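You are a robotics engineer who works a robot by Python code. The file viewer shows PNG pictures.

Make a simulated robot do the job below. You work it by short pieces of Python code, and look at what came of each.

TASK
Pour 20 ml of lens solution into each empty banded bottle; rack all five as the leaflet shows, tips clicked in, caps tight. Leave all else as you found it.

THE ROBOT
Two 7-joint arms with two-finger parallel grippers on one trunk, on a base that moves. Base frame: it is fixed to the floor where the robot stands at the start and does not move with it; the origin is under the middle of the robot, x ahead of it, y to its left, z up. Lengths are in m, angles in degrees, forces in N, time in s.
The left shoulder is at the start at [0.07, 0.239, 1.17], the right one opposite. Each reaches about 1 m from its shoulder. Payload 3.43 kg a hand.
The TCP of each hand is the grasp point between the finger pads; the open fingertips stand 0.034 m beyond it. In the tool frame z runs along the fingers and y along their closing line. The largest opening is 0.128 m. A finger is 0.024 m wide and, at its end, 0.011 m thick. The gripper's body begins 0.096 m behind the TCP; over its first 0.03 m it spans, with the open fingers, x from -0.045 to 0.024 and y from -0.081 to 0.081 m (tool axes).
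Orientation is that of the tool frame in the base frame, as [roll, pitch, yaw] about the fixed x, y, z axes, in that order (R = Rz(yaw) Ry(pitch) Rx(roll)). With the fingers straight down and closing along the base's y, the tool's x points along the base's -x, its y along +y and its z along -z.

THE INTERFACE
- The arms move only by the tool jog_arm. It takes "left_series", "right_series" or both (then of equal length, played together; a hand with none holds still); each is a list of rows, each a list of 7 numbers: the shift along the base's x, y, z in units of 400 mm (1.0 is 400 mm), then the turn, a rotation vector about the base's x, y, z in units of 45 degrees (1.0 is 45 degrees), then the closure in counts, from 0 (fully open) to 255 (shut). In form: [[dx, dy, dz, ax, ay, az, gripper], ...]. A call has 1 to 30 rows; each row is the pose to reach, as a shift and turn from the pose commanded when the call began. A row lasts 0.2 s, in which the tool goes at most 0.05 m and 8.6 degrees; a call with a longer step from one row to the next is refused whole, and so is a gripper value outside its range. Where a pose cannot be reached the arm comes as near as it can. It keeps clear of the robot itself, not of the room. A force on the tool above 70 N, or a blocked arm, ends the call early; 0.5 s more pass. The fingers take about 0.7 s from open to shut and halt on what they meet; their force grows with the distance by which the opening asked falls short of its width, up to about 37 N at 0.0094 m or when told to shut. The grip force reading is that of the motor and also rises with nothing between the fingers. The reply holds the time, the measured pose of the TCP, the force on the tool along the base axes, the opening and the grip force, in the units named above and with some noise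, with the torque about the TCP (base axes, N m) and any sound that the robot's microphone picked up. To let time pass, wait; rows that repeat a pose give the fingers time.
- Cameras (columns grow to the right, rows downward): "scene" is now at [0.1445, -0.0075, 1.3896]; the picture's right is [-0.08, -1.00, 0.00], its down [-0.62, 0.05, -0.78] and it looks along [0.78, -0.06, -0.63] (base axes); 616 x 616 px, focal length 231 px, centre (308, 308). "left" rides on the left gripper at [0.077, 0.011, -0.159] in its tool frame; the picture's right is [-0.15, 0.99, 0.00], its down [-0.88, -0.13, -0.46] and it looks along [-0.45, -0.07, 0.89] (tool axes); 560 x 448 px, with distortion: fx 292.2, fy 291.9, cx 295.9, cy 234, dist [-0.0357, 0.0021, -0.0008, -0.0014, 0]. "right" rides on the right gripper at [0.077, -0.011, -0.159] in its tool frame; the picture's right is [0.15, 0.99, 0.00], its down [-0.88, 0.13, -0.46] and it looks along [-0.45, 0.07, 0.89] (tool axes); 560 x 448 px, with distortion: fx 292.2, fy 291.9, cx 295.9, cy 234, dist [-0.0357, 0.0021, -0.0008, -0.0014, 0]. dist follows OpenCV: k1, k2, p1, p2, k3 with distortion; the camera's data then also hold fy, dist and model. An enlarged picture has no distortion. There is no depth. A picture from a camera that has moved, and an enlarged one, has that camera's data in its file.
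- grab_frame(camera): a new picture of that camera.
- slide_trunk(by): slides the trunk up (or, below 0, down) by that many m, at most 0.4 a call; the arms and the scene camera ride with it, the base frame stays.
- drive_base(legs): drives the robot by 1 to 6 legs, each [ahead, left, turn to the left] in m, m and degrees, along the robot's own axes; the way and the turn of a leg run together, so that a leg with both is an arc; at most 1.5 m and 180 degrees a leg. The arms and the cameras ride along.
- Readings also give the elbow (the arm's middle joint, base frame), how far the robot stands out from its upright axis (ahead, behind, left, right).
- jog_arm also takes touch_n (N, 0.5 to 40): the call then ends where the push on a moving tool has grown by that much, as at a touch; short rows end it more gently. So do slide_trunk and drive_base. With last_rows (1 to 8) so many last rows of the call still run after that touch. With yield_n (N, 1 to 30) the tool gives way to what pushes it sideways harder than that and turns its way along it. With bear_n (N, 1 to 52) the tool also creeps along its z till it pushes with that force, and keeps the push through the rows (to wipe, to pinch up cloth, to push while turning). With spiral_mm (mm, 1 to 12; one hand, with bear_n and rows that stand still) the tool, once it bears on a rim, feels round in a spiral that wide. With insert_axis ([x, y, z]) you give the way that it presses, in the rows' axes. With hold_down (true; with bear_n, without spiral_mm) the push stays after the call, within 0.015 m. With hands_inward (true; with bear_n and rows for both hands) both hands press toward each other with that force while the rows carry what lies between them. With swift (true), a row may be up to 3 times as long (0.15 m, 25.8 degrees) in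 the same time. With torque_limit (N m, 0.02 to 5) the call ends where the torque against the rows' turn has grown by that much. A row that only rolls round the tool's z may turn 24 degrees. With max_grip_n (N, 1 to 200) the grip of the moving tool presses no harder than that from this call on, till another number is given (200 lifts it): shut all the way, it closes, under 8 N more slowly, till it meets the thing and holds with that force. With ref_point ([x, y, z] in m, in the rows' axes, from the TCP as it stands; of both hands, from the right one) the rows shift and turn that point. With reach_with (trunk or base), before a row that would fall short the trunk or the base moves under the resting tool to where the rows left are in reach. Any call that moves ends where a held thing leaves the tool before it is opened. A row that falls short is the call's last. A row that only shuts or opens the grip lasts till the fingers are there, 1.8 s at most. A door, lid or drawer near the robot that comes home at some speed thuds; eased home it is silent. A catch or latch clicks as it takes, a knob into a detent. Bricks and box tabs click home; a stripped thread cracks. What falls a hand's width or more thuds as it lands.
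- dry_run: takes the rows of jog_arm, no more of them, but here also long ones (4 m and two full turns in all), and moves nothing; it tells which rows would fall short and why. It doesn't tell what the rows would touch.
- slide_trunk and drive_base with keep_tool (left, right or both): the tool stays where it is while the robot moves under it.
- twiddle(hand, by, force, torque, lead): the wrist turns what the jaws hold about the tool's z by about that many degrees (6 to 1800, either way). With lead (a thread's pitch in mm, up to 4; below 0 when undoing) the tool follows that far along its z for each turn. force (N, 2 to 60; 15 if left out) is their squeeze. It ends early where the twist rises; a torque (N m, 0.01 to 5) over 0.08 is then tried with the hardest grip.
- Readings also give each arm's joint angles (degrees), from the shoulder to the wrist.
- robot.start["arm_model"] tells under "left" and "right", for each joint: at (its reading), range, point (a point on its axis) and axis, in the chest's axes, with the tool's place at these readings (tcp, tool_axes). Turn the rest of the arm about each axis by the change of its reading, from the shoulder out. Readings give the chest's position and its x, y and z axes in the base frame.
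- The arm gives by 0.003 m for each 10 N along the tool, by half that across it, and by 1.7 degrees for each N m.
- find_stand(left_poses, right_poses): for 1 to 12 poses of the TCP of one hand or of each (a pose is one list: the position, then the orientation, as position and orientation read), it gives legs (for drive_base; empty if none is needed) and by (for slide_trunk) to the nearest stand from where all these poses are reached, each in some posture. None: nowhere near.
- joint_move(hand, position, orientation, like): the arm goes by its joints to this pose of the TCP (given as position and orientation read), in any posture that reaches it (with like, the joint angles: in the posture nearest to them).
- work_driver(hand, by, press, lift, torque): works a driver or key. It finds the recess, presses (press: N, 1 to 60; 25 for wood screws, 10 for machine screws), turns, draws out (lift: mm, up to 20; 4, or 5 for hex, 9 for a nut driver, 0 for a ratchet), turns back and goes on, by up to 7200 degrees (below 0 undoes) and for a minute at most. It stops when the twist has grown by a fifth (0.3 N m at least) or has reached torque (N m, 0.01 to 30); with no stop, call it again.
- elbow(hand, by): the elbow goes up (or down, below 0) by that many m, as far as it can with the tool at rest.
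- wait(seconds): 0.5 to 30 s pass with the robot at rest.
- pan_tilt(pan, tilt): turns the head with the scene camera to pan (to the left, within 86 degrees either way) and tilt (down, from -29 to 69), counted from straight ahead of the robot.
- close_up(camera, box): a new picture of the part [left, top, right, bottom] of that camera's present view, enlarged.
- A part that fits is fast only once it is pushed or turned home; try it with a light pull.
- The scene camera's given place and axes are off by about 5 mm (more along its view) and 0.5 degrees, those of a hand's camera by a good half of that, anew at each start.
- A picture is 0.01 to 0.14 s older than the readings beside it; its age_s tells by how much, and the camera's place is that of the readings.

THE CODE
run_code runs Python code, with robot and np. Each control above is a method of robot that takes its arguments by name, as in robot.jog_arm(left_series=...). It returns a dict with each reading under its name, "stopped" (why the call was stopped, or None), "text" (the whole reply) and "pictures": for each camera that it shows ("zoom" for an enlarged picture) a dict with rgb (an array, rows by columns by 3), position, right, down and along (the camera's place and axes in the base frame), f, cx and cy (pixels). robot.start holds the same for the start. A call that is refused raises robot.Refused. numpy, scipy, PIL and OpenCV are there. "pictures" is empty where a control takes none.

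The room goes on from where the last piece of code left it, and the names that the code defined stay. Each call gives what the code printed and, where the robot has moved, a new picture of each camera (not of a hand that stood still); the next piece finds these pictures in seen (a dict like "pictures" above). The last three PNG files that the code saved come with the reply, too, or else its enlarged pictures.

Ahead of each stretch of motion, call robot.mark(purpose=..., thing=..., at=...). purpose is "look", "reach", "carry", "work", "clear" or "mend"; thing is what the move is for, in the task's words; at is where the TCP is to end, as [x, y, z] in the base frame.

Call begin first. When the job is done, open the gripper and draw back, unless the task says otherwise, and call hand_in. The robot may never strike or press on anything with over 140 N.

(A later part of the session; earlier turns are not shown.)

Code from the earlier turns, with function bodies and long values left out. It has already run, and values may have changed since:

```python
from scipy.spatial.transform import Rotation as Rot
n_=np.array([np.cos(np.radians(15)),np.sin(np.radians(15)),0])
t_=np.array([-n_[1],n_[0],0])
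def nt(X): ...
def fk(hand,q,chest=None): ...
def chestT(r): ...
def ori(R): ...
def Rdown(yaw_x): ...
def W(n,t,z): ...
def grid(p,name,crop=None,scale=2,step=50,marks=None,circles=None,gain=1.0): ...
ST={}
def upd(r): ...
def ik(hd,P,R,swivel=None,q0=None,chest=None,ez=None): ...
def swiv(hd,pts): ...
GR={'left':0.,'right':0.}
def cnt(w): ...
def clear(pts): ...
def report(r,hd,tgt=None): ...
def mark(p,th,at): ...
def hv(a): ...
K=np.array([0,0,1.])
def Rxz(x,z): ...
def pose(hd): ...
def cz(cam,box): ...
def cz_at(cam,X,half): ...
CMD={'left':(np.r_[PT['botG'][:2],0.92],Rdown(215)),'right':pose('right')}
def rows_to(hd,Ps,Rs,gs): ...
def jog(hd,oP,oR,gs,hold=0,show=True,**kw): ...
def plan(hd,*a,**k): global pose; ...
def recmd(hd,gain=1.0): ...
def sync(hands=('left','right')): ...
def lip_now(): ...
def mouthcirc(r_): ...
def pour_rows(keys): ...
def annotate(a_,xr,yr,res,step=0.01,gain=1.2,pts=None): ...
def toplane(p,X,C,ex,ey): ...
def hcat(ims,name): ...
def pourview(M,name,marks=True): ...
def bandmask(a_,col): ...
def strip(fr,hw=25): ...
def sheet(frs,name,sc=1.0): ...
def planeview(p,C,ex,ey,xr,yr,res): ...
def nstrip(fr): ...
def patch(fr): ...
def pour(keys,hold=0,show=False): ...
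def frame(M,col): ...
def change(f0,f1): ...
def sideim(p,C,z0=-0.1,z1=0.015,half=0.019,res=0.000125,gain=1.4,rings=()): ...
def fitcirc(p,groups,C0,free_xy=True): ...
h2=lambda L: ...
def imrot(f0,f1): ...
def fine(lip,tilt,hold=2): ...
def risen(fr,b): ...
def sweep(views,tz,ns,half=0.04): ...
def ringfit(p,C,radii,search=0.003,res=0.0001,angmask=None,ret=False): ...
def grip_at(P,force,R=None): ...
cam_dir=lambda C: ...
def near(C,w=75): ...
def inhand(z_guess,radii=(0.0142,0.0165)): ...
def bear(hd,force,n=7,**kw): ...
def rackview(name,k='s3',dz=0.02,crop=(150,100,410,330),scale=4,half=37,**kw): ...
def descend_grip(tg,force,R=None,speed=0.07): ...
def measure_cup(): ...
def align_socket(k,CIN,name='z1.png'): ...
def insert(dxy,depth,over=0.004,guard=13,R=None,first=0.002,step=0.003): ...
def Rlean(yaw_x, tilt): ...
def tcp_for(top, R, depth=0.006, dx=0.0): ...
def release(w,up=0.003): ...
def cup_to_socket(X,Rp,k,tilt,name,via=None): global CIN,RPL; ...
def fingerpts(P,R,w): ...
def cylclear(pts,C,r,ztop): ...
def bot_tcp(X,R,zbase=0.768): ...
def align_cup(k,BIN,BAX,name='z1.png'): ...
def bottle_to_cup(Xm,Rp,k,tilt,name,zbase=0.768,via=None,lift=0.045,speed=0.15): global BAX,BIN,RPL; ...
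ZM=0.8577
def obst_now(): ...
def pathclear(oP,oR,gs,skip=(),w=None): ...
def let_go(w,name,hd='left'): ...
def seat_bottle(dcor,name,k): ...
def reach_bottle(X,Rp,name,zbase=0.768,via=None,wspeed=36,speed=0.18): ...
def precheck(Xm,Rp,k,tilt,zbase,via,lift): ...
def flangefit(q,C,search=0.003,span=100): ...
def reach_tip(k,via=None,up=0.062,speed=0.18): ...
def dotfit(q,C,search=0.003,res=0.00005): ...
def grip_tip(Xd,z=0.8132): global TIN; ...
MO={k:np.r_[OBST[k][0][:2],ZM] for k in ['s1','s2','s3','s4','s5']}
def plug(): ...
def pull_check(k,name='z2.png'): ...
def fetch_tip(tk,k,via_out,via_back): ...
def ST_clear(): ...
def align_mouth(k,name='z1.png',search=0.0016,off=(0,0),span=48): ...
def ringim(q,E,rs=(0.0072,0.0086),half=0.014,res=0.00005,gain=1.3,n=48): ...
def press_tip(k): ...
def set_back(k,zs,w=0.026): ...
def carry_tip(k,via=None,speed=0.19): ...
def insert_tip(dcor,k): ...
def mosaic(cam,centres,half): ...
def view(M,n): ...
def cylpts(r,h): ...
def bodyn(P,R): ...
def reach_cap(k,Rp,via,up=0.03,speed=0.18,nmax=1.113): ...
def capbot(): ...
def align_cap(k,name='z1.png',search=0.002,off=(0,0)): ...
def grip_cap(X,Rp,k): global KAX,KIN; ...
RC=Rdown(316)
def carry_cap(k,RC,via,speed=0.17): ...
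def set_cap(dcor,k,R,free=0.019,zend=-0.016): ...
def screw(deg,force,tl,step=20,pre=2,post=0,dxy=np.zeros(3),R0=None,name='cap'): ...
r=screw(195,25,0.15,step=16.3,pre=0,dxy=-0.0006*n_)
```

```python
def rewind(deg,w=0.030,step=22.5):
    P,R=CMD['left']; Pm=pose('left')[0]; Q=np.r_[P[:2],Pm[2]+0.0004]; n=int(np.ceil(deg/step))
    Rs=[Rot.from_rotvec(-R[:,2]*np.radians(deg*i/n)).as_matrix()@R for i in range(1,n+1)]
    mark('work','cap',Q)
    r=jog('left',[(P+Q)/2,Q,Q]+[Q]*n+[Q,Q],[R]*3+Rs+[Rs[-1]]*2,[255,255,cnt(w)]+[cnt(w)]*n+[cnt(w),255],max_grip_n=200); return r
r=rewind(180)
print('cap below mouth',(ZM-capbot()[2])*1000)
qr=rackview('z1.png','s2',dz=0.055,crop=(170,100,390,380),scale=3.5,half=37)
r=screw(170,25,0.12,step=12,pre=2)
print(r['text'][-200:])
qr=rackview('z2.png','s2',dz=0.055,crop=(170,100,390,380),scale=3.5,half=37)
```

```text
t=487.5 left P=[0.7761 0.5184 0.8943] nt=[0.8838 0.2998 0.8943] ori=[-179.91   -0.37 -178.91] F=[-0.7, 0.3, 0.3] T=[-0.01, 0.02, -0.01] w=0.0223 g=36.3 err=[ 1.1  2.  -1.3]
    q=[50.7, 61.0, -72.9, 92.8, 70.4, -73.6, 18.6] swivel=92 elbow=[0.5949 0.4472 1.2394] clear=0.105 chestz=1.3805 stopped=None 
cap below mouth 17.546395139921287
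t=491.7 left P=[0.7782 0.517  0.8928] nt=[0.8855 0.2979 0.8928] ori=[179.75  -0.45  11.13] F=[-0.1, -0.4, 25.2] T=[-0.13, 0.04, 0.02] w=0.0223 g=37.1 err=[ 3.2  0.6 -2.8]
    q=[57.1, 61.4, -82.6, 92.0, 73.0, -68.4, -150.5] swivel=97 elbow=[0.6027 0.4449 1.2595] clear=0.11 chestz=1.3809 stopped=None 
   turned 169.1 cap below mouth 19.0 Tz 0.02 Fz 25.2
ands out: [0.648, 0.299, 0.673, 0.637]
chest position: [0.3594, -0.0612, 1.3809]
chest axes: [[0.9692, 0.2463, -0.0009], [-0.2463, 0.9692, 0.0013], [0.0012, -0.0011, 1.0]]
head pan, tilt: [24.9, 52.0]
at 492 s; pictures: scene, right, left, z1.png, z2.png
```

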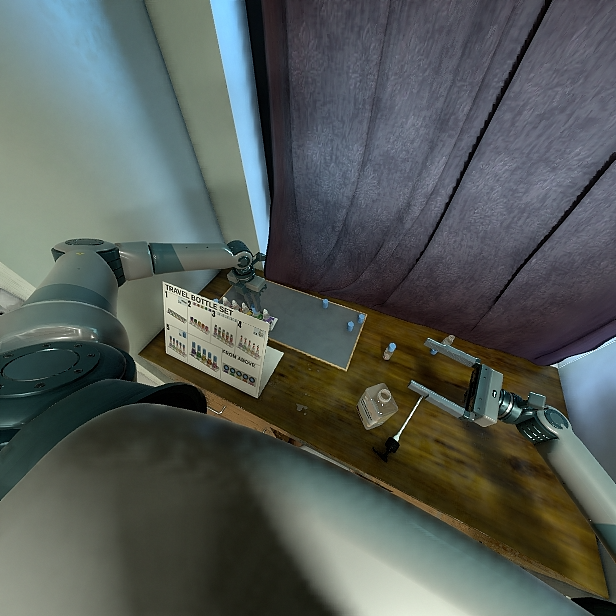

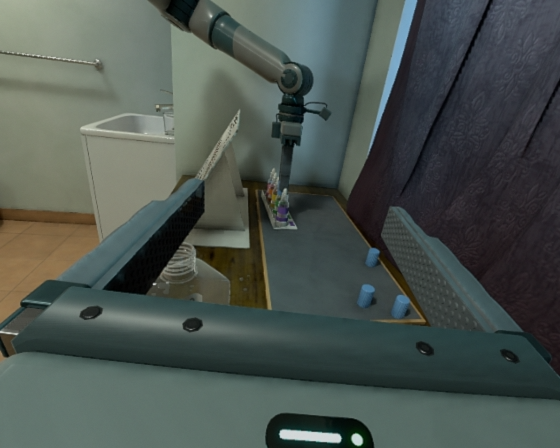

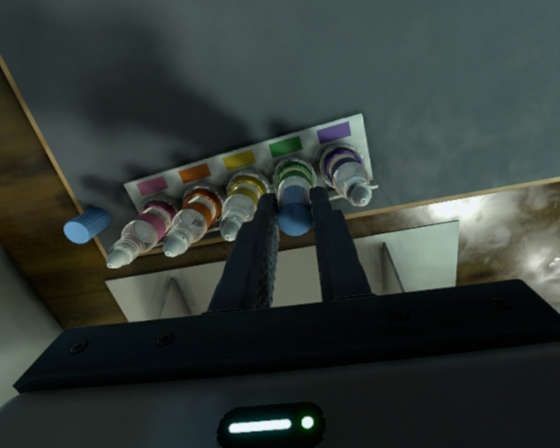

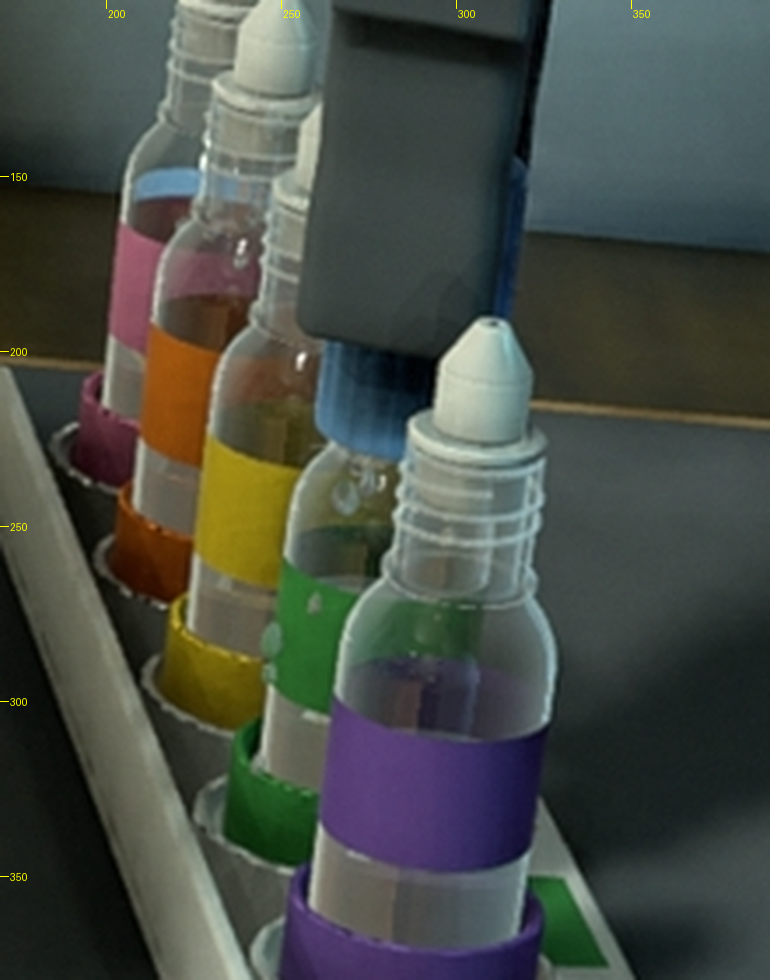

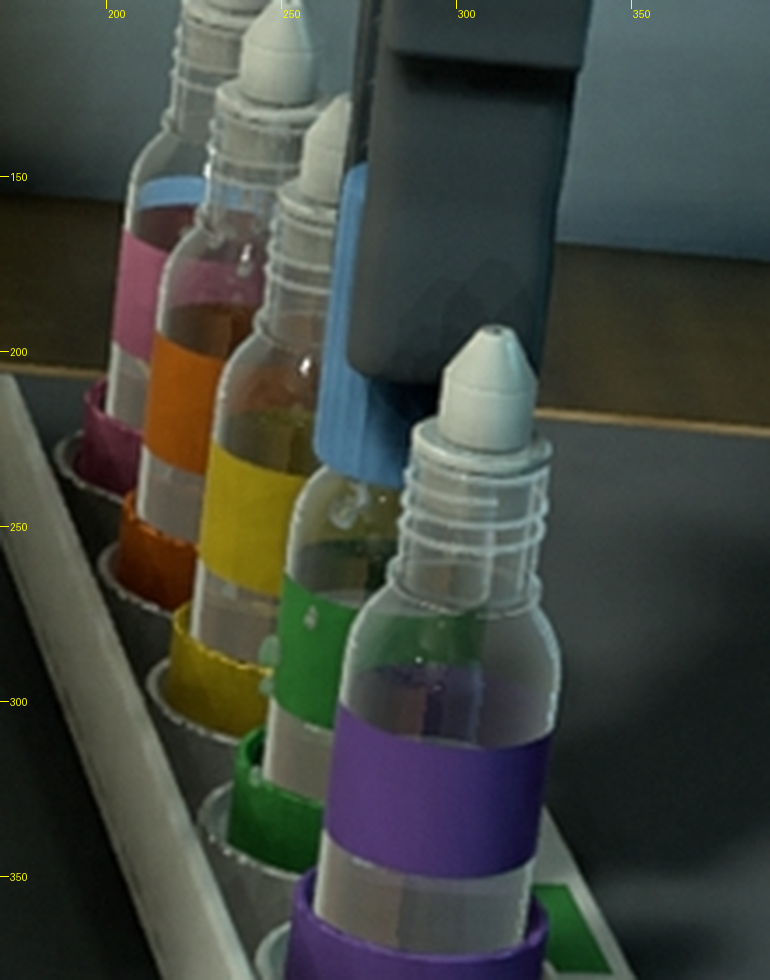

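```python
CMD['left']=(CMD['left'][0]+0.0004*n_+0.0003*t_,CMD['left'][1])
r=rewind(180)
r=screw(180,25,0.12,step=12,pre=2)
print(r['text'][-200:])
qr=rackview('z2.png','s2',dz=0.055,crop=(170,100,390,380),scale=3.5,half=37)
```

```text
t=495.2 left P=[0.7756 0.5181 0.8923] nt=[0.8833 0.2997 0.8923] ori=[-179.85   -0.63 -168.86] F=[0.7, 0.8, 0.6] T=[0.02, 0.04, -0.02] w=0.0223 g=36.4 err=[ 0.3  1.3 -0.9]
    q=[46.5, 60.0, -66.6, 92.3, 68.9, -76.0, 27.3] swivel=89 elbow=[0.5894 0.4426 1.2256] clear=0.101 chestz=1.3811 stopped=None 
t=497.4 left P=[0.7787 0.5189 0.8926] nt=[0.8865 0.2997 0.8926] ori=[-179.73   -0.73  133.46] F=[-1.4, -1.7, 3.5] T=[-0.11, 0.17, 0.01] w=0.0223 g=37.3 err=[ 3.4  2.1 -0.6]
    q=[49.1, 60.1, -70.5, 92.0, 69.3, -75.0, -29.4] swivel=91 elbow=[0.5949 0.4425 1.232 ] clear=0.102 chestz=1.3807 stopped=stopped in row 9 (left hand): the torque grew by the amount asked; the commanded pose is now the measured one ['stopped in row 9 (left hand): the torque grew by the amount asked; the commanded pose is now the measured one']
   turned 56.7 cap below mouth 19.2 Tz 0.01 Fz 3.5
, -0.0027], [-0.2462, 0.9692, -0.0004], [0.0025, 0.001, 1.0]]
head pan, tilt: [24.9, 52.0]
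stopped in row 9 (left hand): the torque grew by the amount asked; the commanded pose is now the measured one
at 497 s; pictures: scene, right, left, z2.png
```

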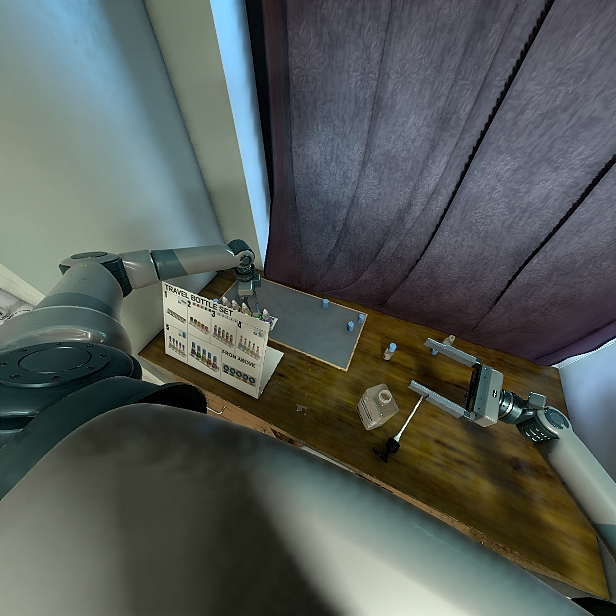

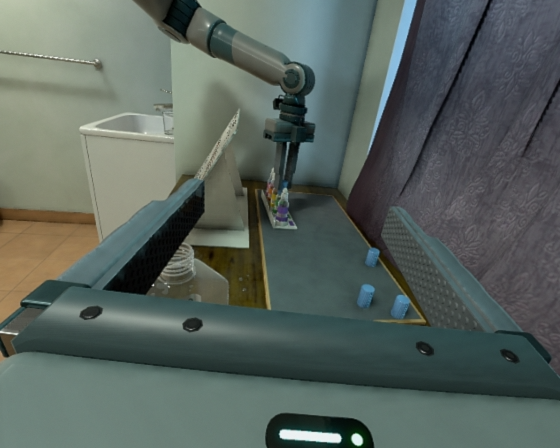

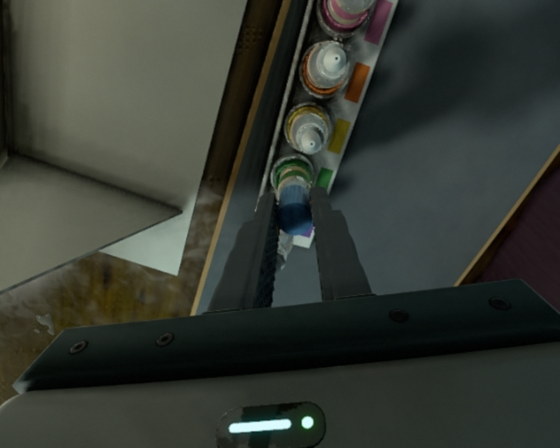

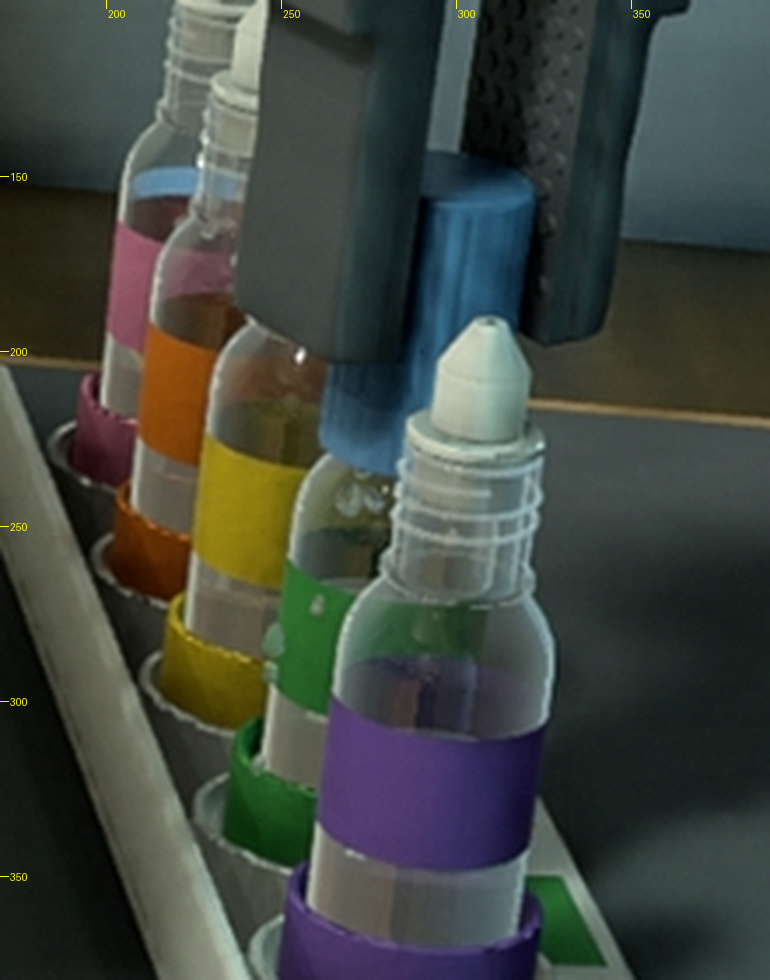

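```python
P,R=CMD['left']; CMD['left']=(P,R)
yaw_now=np.degrees(np.arctan2(R[1,0],R[0,0])); R0=Rdown(yaw_now)
r=screw(8,35,None,step=4,pre=2,post=2,dxy=-0.003*n_,R0=R0)
qr=rackview('z1.png','s2',dz=0.055,crop=(170,100,390,380),scale=3.5,half=37)
if abs(r['left_torque'][2])<0.3:
    r=screw(8,35,None,step=4,pre=0,post=2)
    qr=rackview('z2.png','s2',dz=0.055,crop=(170,100,390,380),scale=3.5,half=37)
```

```text
t=498.8 left P=[0.7768 0.5179 0.8911] nt=[0.8844 0.2991 0.8911] ori=[179.43  -0.01 125.91] F=[-3.4, -0.6, 36.1] T=[-0.04, 0.36, 0.13] w=0.0226 g=37.1 err=[4.4 1.9 0. ]
    q=[48.8, 60.3, -70.7, 91.8, 69.2, -73.2, -37.3] swivel=91 elbow=[0.5896 0.4413 1.2349] clear=0.102 chestz=1.3817 stopped=None 
   turned 7.9 cap below mouth 20.8 Tz 0.13 Fz 36.1
t=499.9 left P=[0.7775 0.5171 0.8904] nt=[0.8848 0.2983 0.8904] ori=[179.38  -0.2  117.96] F=[-2.8, 0.3, 34.1] T=[-0.07, 0.28, 0.06] w=0.0227 g=36.1 err=[ 5.   1.1 15.6]
    q=[49.2, 60.4, -71.4, 91.8, 69.2, -73.1, -45.0] swivel=92 elbow=[0.5901 0.4416 1.2361] clear=0.101 chestz=1.3815 stopped=None 
   turned 7.7 cap below mouth 21.4 Tz 0.06 Fz 34.1
at 500 s; pictures: scene, right, left, z1.png, z2.png
```

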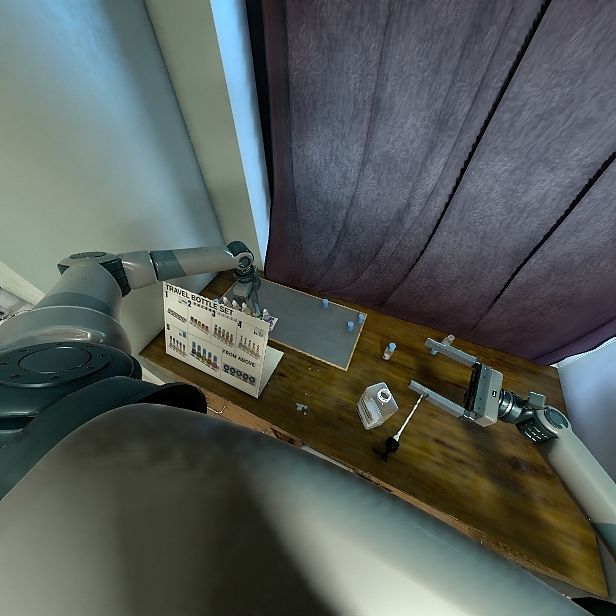

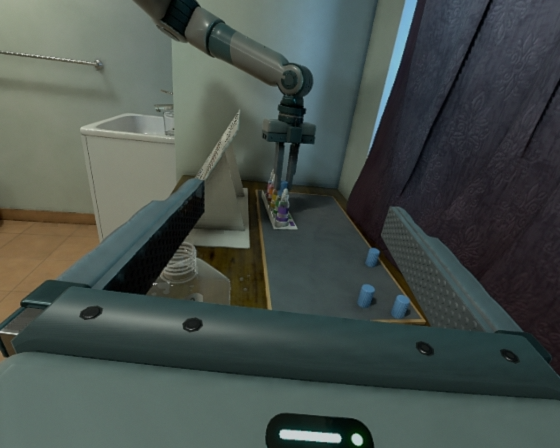

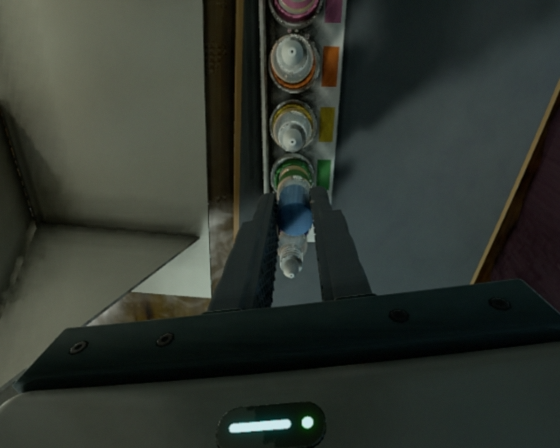

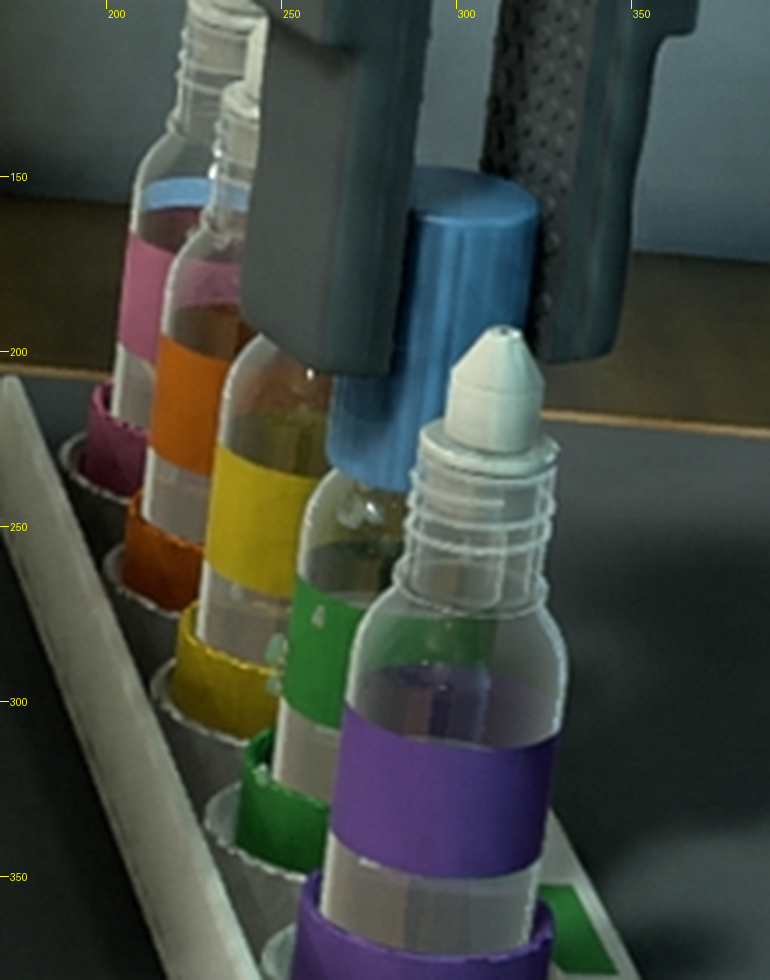

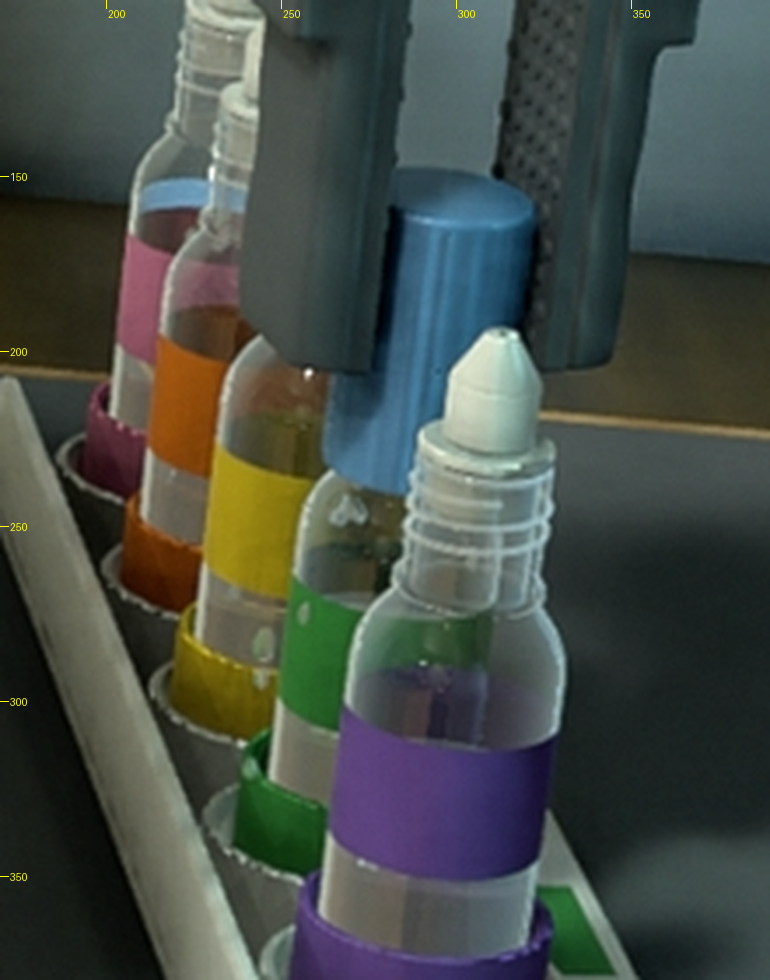

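```python
def greenview(name):
    qr=cz_at('right',MO['s2']-0.035*K,37); C=np.r_[(capbot())[:2],ZM]
    im=sideim(qr,C,z0=-0.07,z1=0.0,half=0.025,res=0.0001,gain=1.5); im.save(name); return im
im0=greenview('z1.png')
r=screw(24,48,0.25,step=3,pre=2,post=0,dxy=-0.001*n_)
im1=greenview('z1.png'); hcat([im0,im1],'z1.png')
```

```text
t=503.0 left P=[0.7784 0.5185 0.8915] nt=[0.8861 0.2994 0.8915] ori=[-179.91    0.59  101.42] F=[-3.5, -2.5, 7.8] T=[-0.33, 0.38, -0.05] w=0.0227 g=37.7 err=[ 6.9  2.8 16.4]
    q=[50.1, 60.5, -72.1, 91.7, 70.8, -73.2, -62.0] swivel=92 elbow=[0.5952 0.4444 1.2367] clear=0.103 chestz=1.3811 stopped=stopped in row 9 (left hand): the torque grew by the amount asked; the commanded pose is now the measured one ['stopped in row 9 (left hand): the torque grew by the amount asked; the commanded pose is now the measured one']
   turned 17.0 cap below mouth 20.4 Tz -0.05 Fz 7.8
at 503 s; pictures: scene, right, left, z1.png
```

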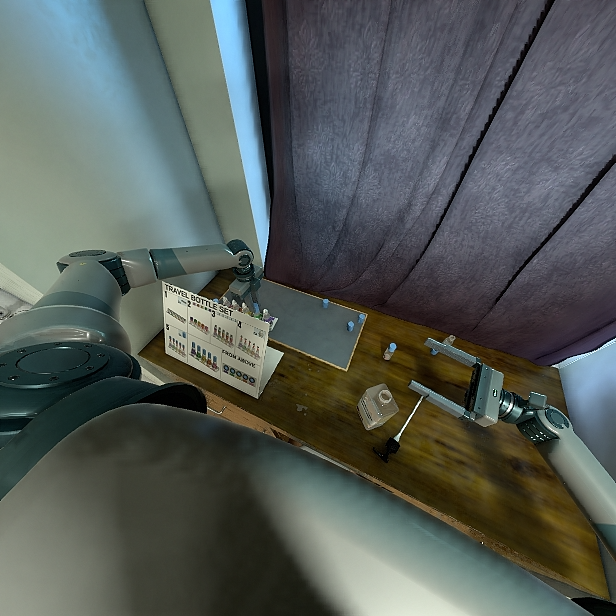

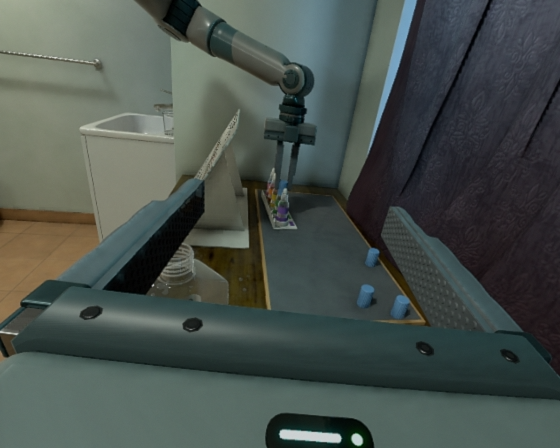

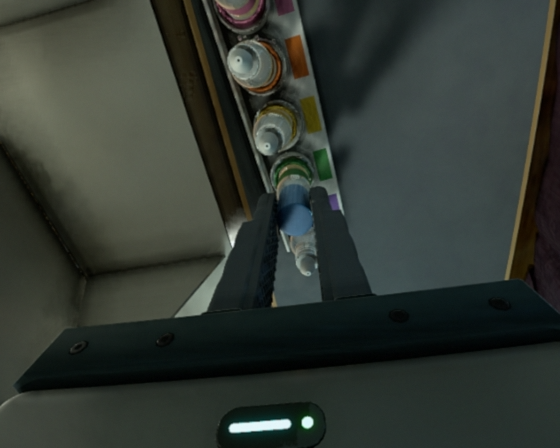

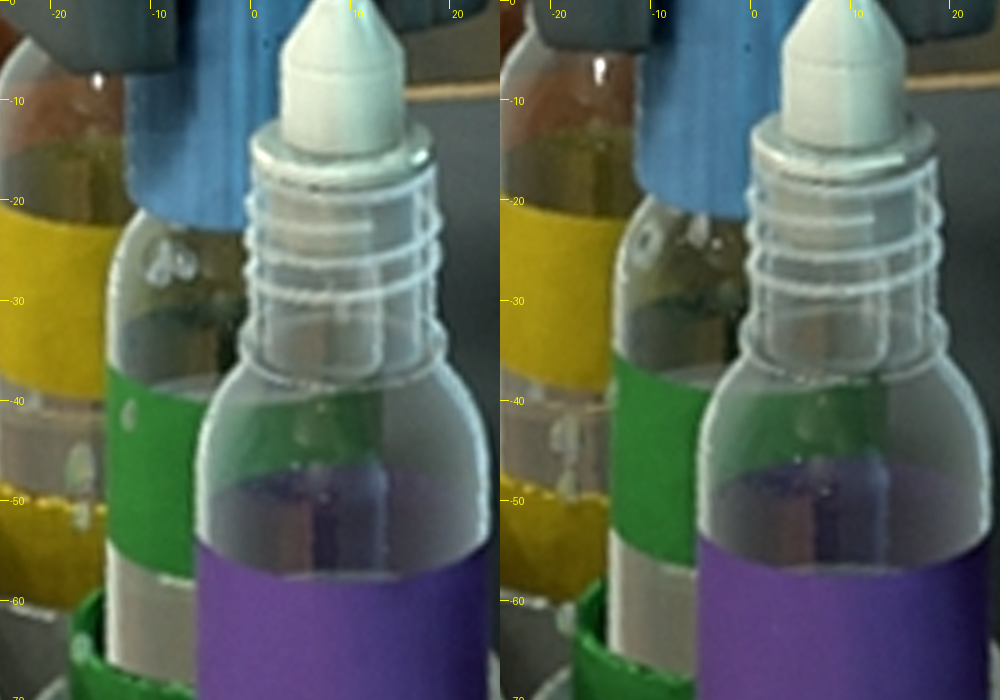

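```python
P,R=CMD['left']; yaw_now=np.degrees(np.arctan2(R[1,0],R[0,0])); R0=Rdown(yaw_now); P1=P-0.0045*n_-0.001*t_
Rs=[R0]*3+[Rdown(yaw_now+2*i) for i in range(1,7)]; j0=ST['left_joint angles'][6]
mark('work','cap',P1)
r=jog('left',[P1]*len(Rs),Rs,[255]*len(Rs),bear_n=30,torque_limit=0.09)
print('turned back',ST['left_joint angles'][6]-j0)
im2=greenview('z1.png'); hcat([im1,im2],'z1.png')
```

```text
t=505.3 left P=[0.7773 0.5175 0.8903] nt=[0.8847 0.2987 0.8903] ori=[179.2   -0.07 113.31] F=[-2.3, -1.2, 30.2] T=[-0.27, 0.18, -0.09] w=0.0227 g=36.3 err=[9.9 3.9 2.3]
    q=[48.7, 60.4, -70.8, 92.2, 68.9, -73.1, -49.5] swivel=91 elbow=[0.5899 0.4412 1.2336] clear=0.1 chestz=1.3806 stopped=None 
turned back 12.5
at 505 s; pictures: scene, right, left, z1.png
```

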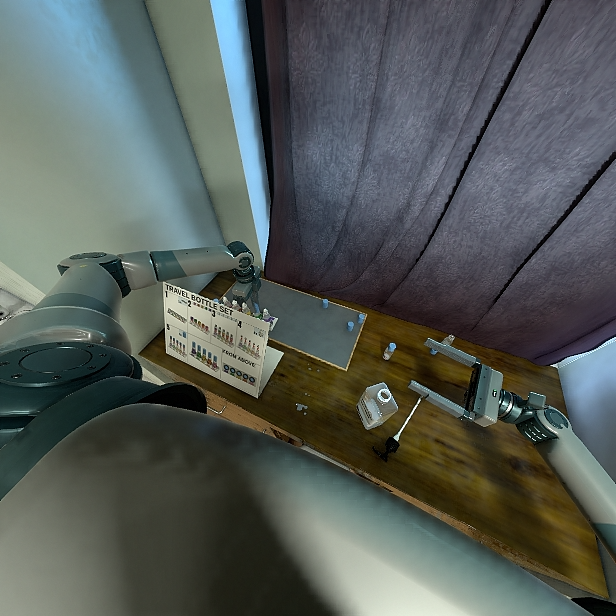

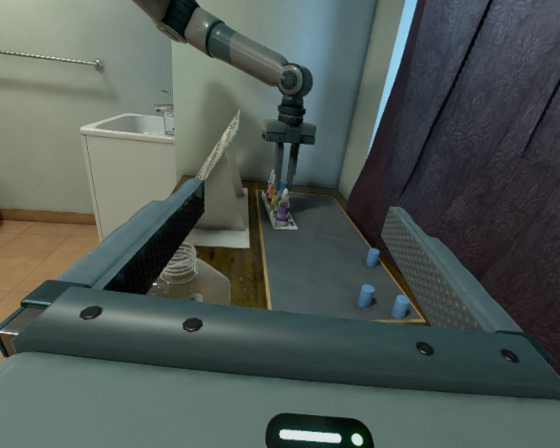

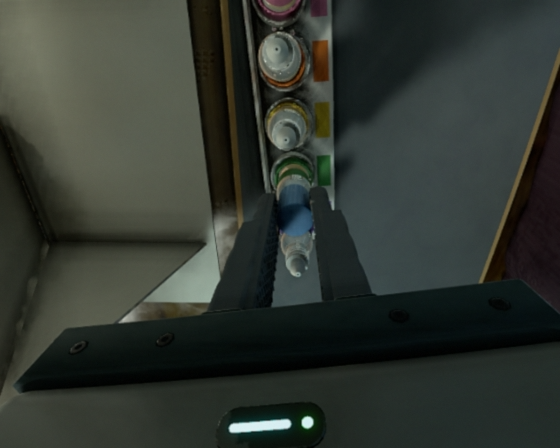

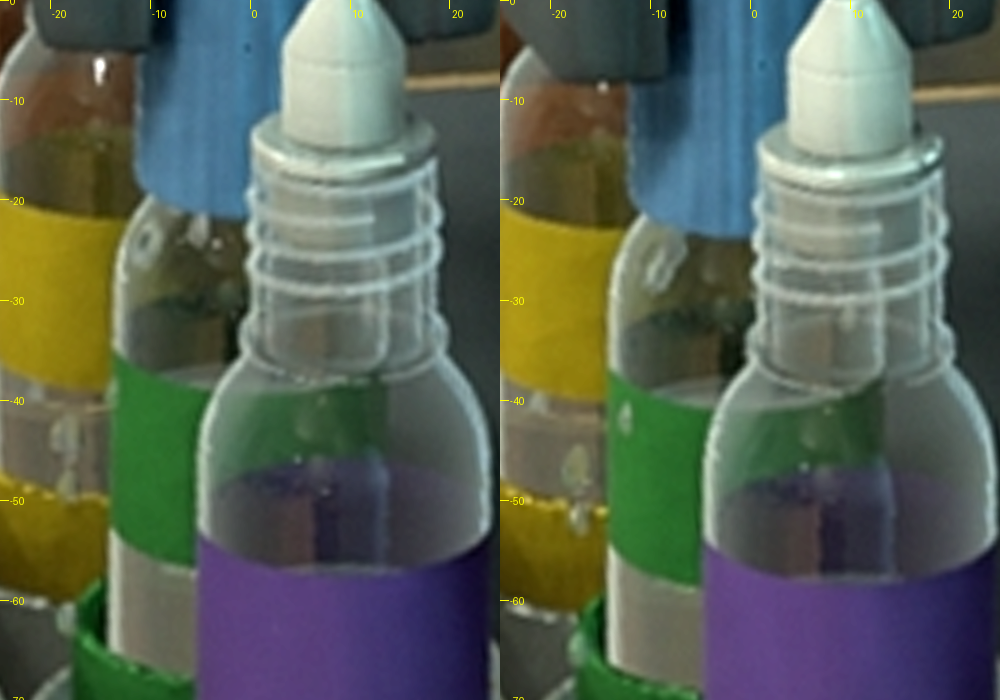

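```python
sync(); PR0,RR0=pose('right'); print('right',nt(PR0),ori(RR0),RR0.round(3),ST['right_gripper_width'],GR['right'],CMD['right'])
RRt=Rxz(K,hv(100)) if False else np.stack([K,np.cross(hv(100),K),hv(100)],1); print(RRt.round(3),np.linalg.det(RRt))
BM=W(0.90,0.0,1.02)
PRm=BM-0.014*RRt[:,2]; PLm=BM+0.077*K
for sw in (70,80,90): q,e,pts=ik('left',PLm,Rdown(113),sw); print(sw,q.round(0),round(e,2),clear(pts),nt(pts[3]))
T,pts=fk('right',ST['right_joint angles'],chestT(ST)); sw0=swiv('right',pts); print(sw0)
for sw in (sw0-10,sw0,sw0+10):
    q,e,pts=ik('right',PRm,RRt,sw); seg=np.vstack([np.linspace(pts[3],pts[5],20),np.linspace(pts[5],PRm-0.1*RRt[:,2],8)])
    print(round(sw),q.round(0),round(e,2),nt(pts[3]),'to solution bottle top',np.linalg.norm(seg-W(0.705,-0.23,0.96),axis=1).min().round(3))
```

```text
right [ 0.7895 -0.3124  1.0384] [-16.3171 -89.793  -68.5275] [[ 0.001  0.996 -0.09 ]
 [-0.003  0.09   0.996]
 [ 1.    -0.001  0.003]] 0.1277 0.0 (array([ 0.8431, -0.0939,  1.0385]), array([[ 0.0033,  0.9959, -0.0909],
       [-0.0013,  0.0909,  0.9959],
       [ 1.    , -0.0031,  0.0016]]))
[[ 0.     0.985 -0.174]
 [ 0.     0.174  0.985]
 [ 1.    -0.     0.   ]] 0.9999999999999999
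70 [  68.   34.  -67.  107.   75. -105.  -13.] 0.0 0.171 [0.7524 0.2941 1.2549]
80 [ 76.  36. -79. 107.  80. -96. -11.] 0.0 0.218 [0.759  0.3058 1.302 ]
90 [ 85.  36. -91. 107.  85. -87. -10.] 0.0 0.267 [0.7643 0.3093 1.3505]
68.02725907941094
58 [ 40.  19. -68.  82. 142. -31.  81.] 0.0 [ 0.6671 -0.5081  1.0716] to solution bottle top 0.164
68 [ 46.  21. -78.  82. 160. -27.  67.] 0.0 [ 0.6911 -0.5192  1.0995] to solution bottle top 0.172
78 [ 47.  21. -80.  82. 164. -27.  65.] 0.05 [ 0.6956 -0.5206  1.1049] to solution bottle top 0.173
at 505 s; pictures: none, as the robot has not moved
```

```python
def jog2(L,Rr,hold=0,**kw):
    n=max(len(L[0]),len(Rr[0]))+hold; S={}
    for hd,(a,b,g) in(('left',L),('right',Rr)):
        a,b,g=list(a),list(b),list(g); k=n-len(a); S[hd]=(a+[a[-1]]*k,b+[b[-1]]*k,g+[g[-1]]*k)
    assert n<=30
    r=upd(robot.jog_arm(left_series=rows_to('left',*S['left']),right_series=rows_to('right',*S['right']),**kw)); sync()
    for hd in S:
        GR[hd]=float(S[hd][2][-1]); CMD[hd]=(np.array(S[hd][0][-1]),np.array(S[hd][1][-1])) if not r['stopped'] else pose(hd); report(r,hd,S[hd][0][-1])
    return r
RRt=np.stack([K,np.cross(hv(95),K),hv(95)],1); BM=W(0.90,0.01,1.035); PRm=BM-0.014*RRt[:,2]; PLm=BM+0.077*K
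RL_=Rdown(113.4)
CMD['left']=(np.array([0.7743,0.5164,0.8903-0.0130]),RL_); CMD['right']=(PR0,CMD['right'][1])
P0=W(0.8835,0.2992,0.892)
a1,b1,g1=plan('left',[(P0,RL_),(P0+0.045*K,RL_)],speed=0.07,round_=0.002)
keep=CMD['left']; CMD['left']=(P0+0.045*K,RL_)
a2,b2,g2=plan('left',[(P0+0.10*K+0.02*n_,RL_),(PLm+0.1*t_,RL_),(PLm,RL_)],speed=0.18,round_=0.04); CMD['left']=keep
L=(list(a1)+list(a2),list(b1)+list(b2),list(g1)+list(g2))
Rr=plan('right',[(PRm-0.065*RRt[:,2],RRt)],speed=0.12,grip=cnt(0.06)); k0=len(L[0])-len(Rr[0]); print(len(L[0]),len(Rr[0]))
Rr=([CMD['right'][0]]*k0+list(Rr[0]),[CMD['right'][1]]*k0+list(Rr[1]),[GR['right']]*k0+list(Rr[2]))
dr=robot.dry_run(right_series=rows_to('right',[PRm-0.065*RRt[:,2],PRm],[RRt]*2,[100,100]),left_series=rows_to('left',[PLm,PLm],[RL_]*2,[255,255])); print(dr['text'][:400])
mark('carry','green bottle',PLm)
r=jog2(L,Rr,hold=2); recmd('left',0.7); recmd('right',0.7)
qr=cz('right',[200,90,400,250]); grid(qr,'z1.png',scale=1.8,gain=1.3,marks=[BM,BM+0.043*K])
```

```text
21 14
every row is in reach
t=510.3 left P=[0.8666 0.2421 1.111 ] nt=[0.8997 0.0095 1.111 ] ori=[179.26  -0.16 113.6 ] F=[0.1, 0.8, 0.0] T=[0.0, -0.01, 0.02] w=0.0227 g=36.5 err=[-0.1 -0.5 -1. ]
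    q=[75.8, 36.8, -75.5, 110.3, 80.3, -99.3, -9.5] swivel=78 elbow=[0.7602 0.3164 1.3   ] clear=0.216 chestz=1.3806 stopped=None 
t=510.3 right P=[0.873  0.1663 1.0343] nt=[ 0.8863 -0.0653  1.0343] ori=[164.92 -89.75 109.83] F=[0.5, 0.2, 0.3] T=[0.0, 0.01, -0.03] w=0.0603 g=0.0 err=[-0.6  2.4 -0.7]
    q=[28.1, 23.1, -51.8, 95.0, 117.3, -31.7, 99.7] swivel=47 elbow=[ 0.6046 -0.5366  1.0344] clear=0.401 chestz=1.3806 stopped=None
at 510 s; pictures: scene, right, left, z1.png
```

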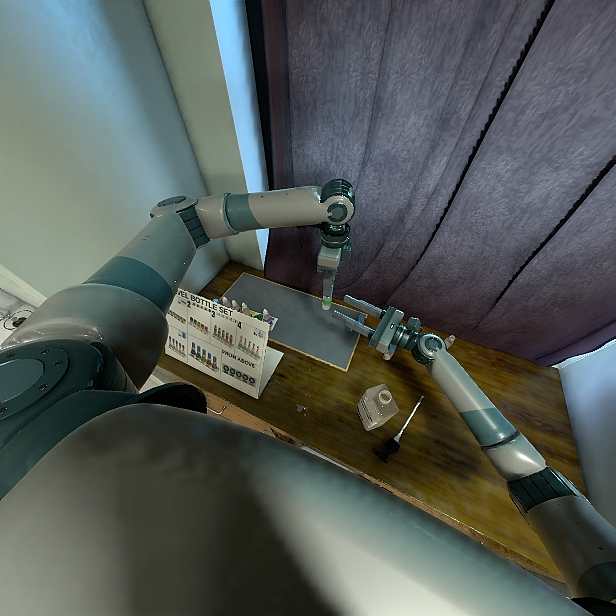

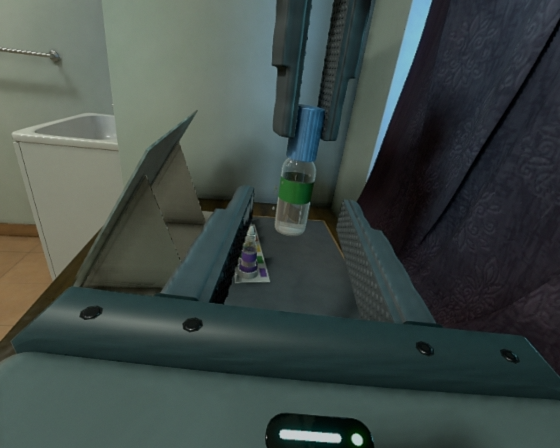

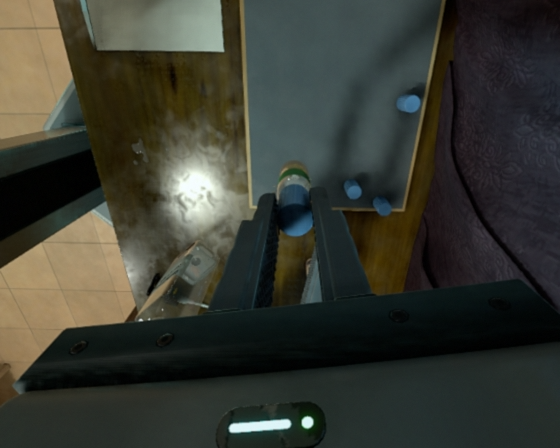

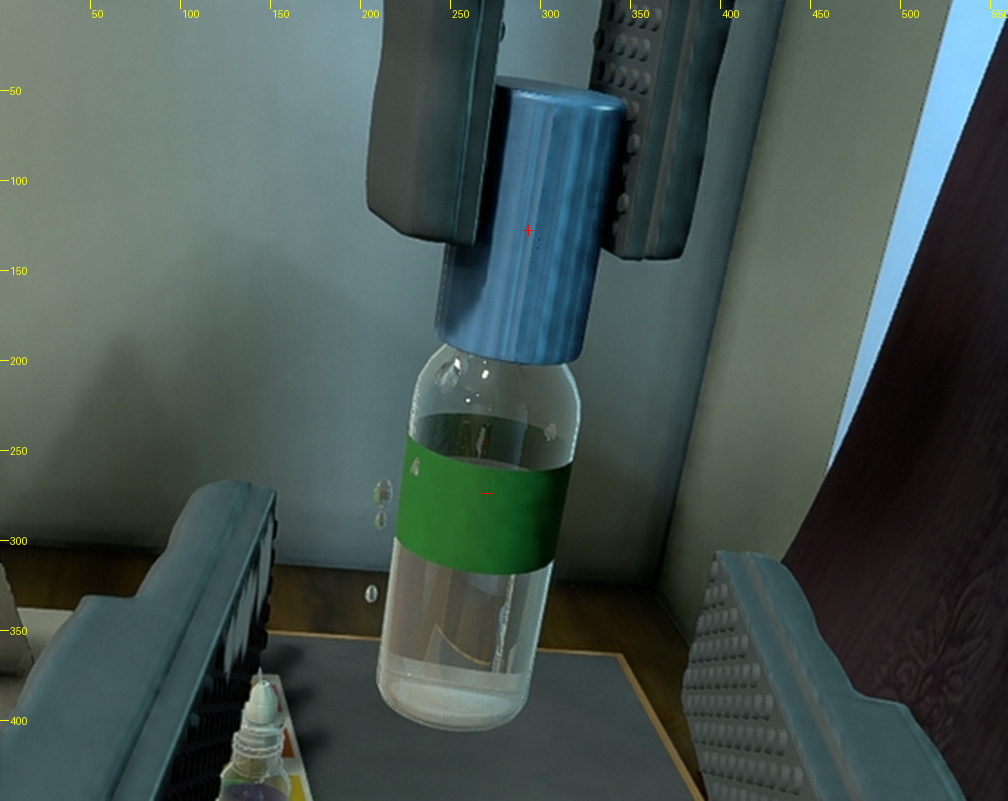

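```python
Pl,Rl=pose('left'); 
Rr=plan('right',[(PRm-0.0005*n_,RRt)],speed=0.08)
Rr=(list(Rr[0])+[Rr[0][-1]]*3,list(Rr[1])+[RRt]*3,list(Rr[2])+[GR['right'],255,255])
L=([PLm],[RL_],[255])
mark('reach','green bottle',PRm)
r=jog2(L,Rr,max_grip_n=200)
def heldview(name=None):
    q=cz('right',[235,75,375,187]); q2=cz('right',[225,150,365,262]); return q,q2
V0=heldview()
qr=cz('right',[200,70,400,250]); grid(qr,'z1.png',scale=1.8,gain=1.3)
```

```text
t=512.8 left P=[0.8672 0.2433 1.113 ] nt=[0.9006 0.0106 1.113 ] ori=[179.89   0.06 113.52] F=[-0.4, -0.9, 0.3] T=[-0.04, 0.04, -0.02] w=0.0227 g=37.0 err=[0.5 0.7 1. ]
    q=[75.7, 36.9, -75.3, 109.9, 80.9, -99.3, -10.0] swivel=78 elbow=[0.7598 0.3174 1.2994] clear=0.216 chestz=1.3806 stopped=None 
t=512.8 right P=[0.8669 0.2304 1.0345] nt=[ 0.897  -0.0018  1.0345] ori=[-148.32  -89.79   63.25] F=[0.9, -0.5, 0.4] T=[0.02, 0.05, 0.0] w=0.0267 g=36.8 err=[-0.6  1.9 -0.5]
    q=[31.0, 16.2, -55.1, 89.8, 113.9, -28.9, 101.6] swivel=44 elbow=[ 0.6289 -0.4859  1.0321] clear=0.342 chestz=1.3806 stopped=None
at 513 s; pictures: scene, right, z1.png
```

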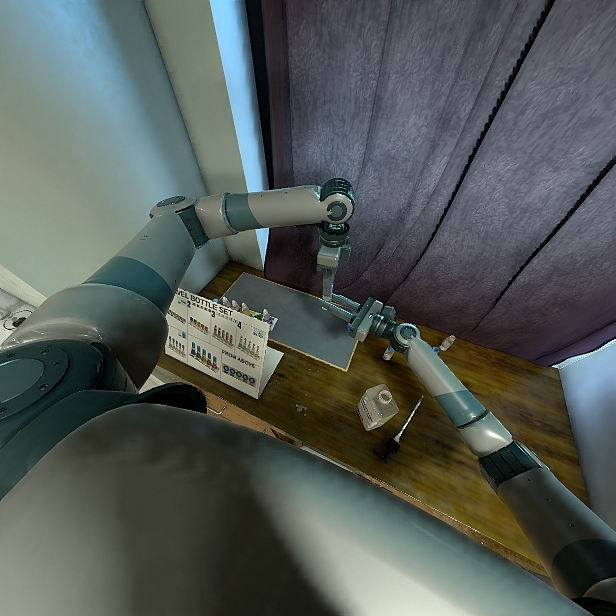

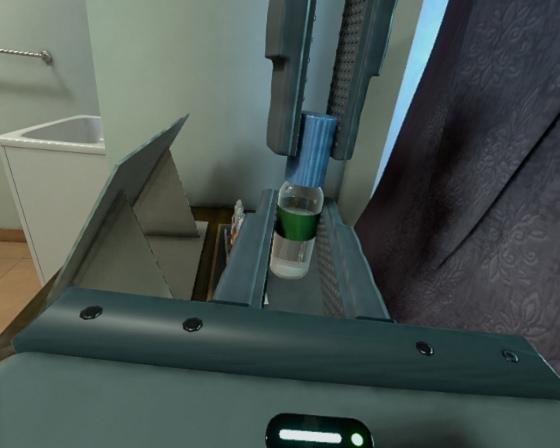

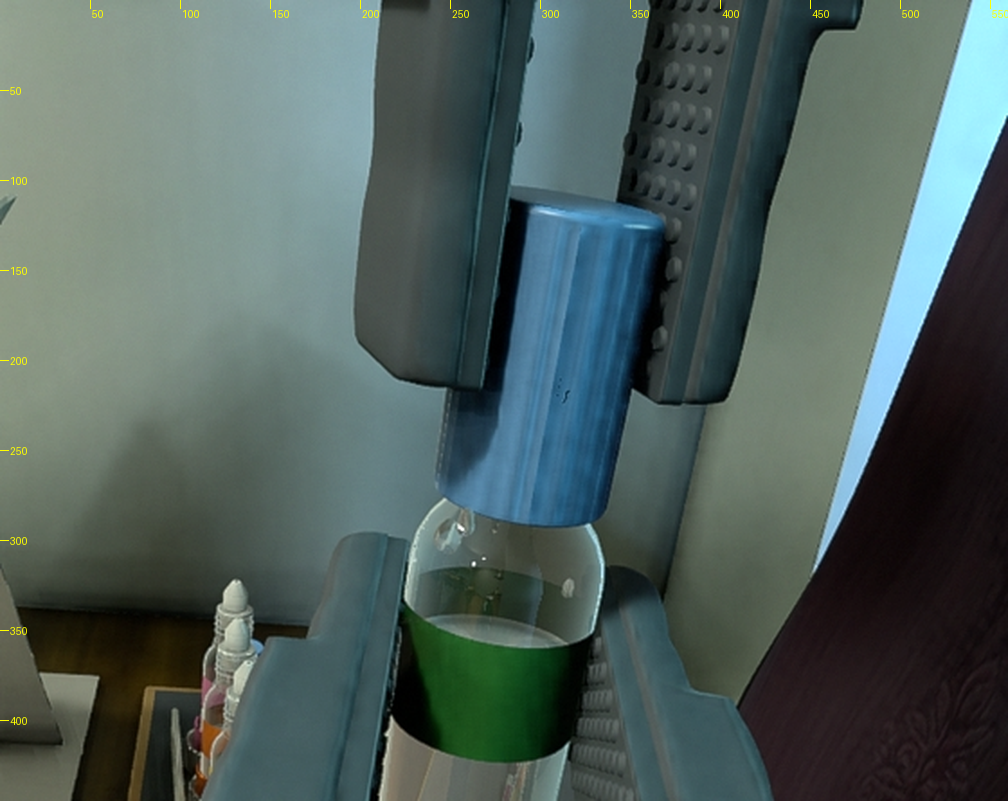

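```python
A0=cz('right',[265,125,355,225])
P,R=CMD['left']; Rs=[Rdown(113.4-2*i) for i in range(1,19)]; j0=ST['left_joint angles'][6]
mark('work','cap',P)
r=jog('left',[P]*len(Rs),Rs,[255]*len(Rs),torque_limit=0.5)
print('turned',j0-ST['left_joint angles'][6],r['right_torque'],r['right_wrist_force'],r['right_gripper_width'])
A1=cz('right',[265,125,355,225])
hcat([grid(A0,None,scale=1.3,gain=1.4),grid(A1,None,scale=1.3,gain=1.4)],'z1.png')
```

```text
t=515.2 left P=[0.8683 0.2447 1.1109] nt=[0.902  0.0116 1.1109] ori=[179.8   -0.21 102.55] F=[0.5, 0.5, -0.7] T=[-0.02, -0.01, 0.15] w=0.0227 g=37.5 err=[ 1.6  2.1 -1.1]
    q=[76.1, 37.0, -75.8, 109.7, 80.9, -99.1, -21.1] swivel=78 elbow=[0.7599 0.318  1.3017] clear=0.218 chestz=1.3806 stopped=stopped in row 6 (left hand): the torque grew by the amount asked; the commanded pose is now the measured one ['stopped in row 6 (left hand): the torque grew by the amount asked; the commanded pose is now the measured one']
turned 11.100000000000001 [0.01, 0.01, -0.16] [0.3, 0.7, 1.0] 0.0261
at 515 s; pictures: scene, right, left, z1.png
```

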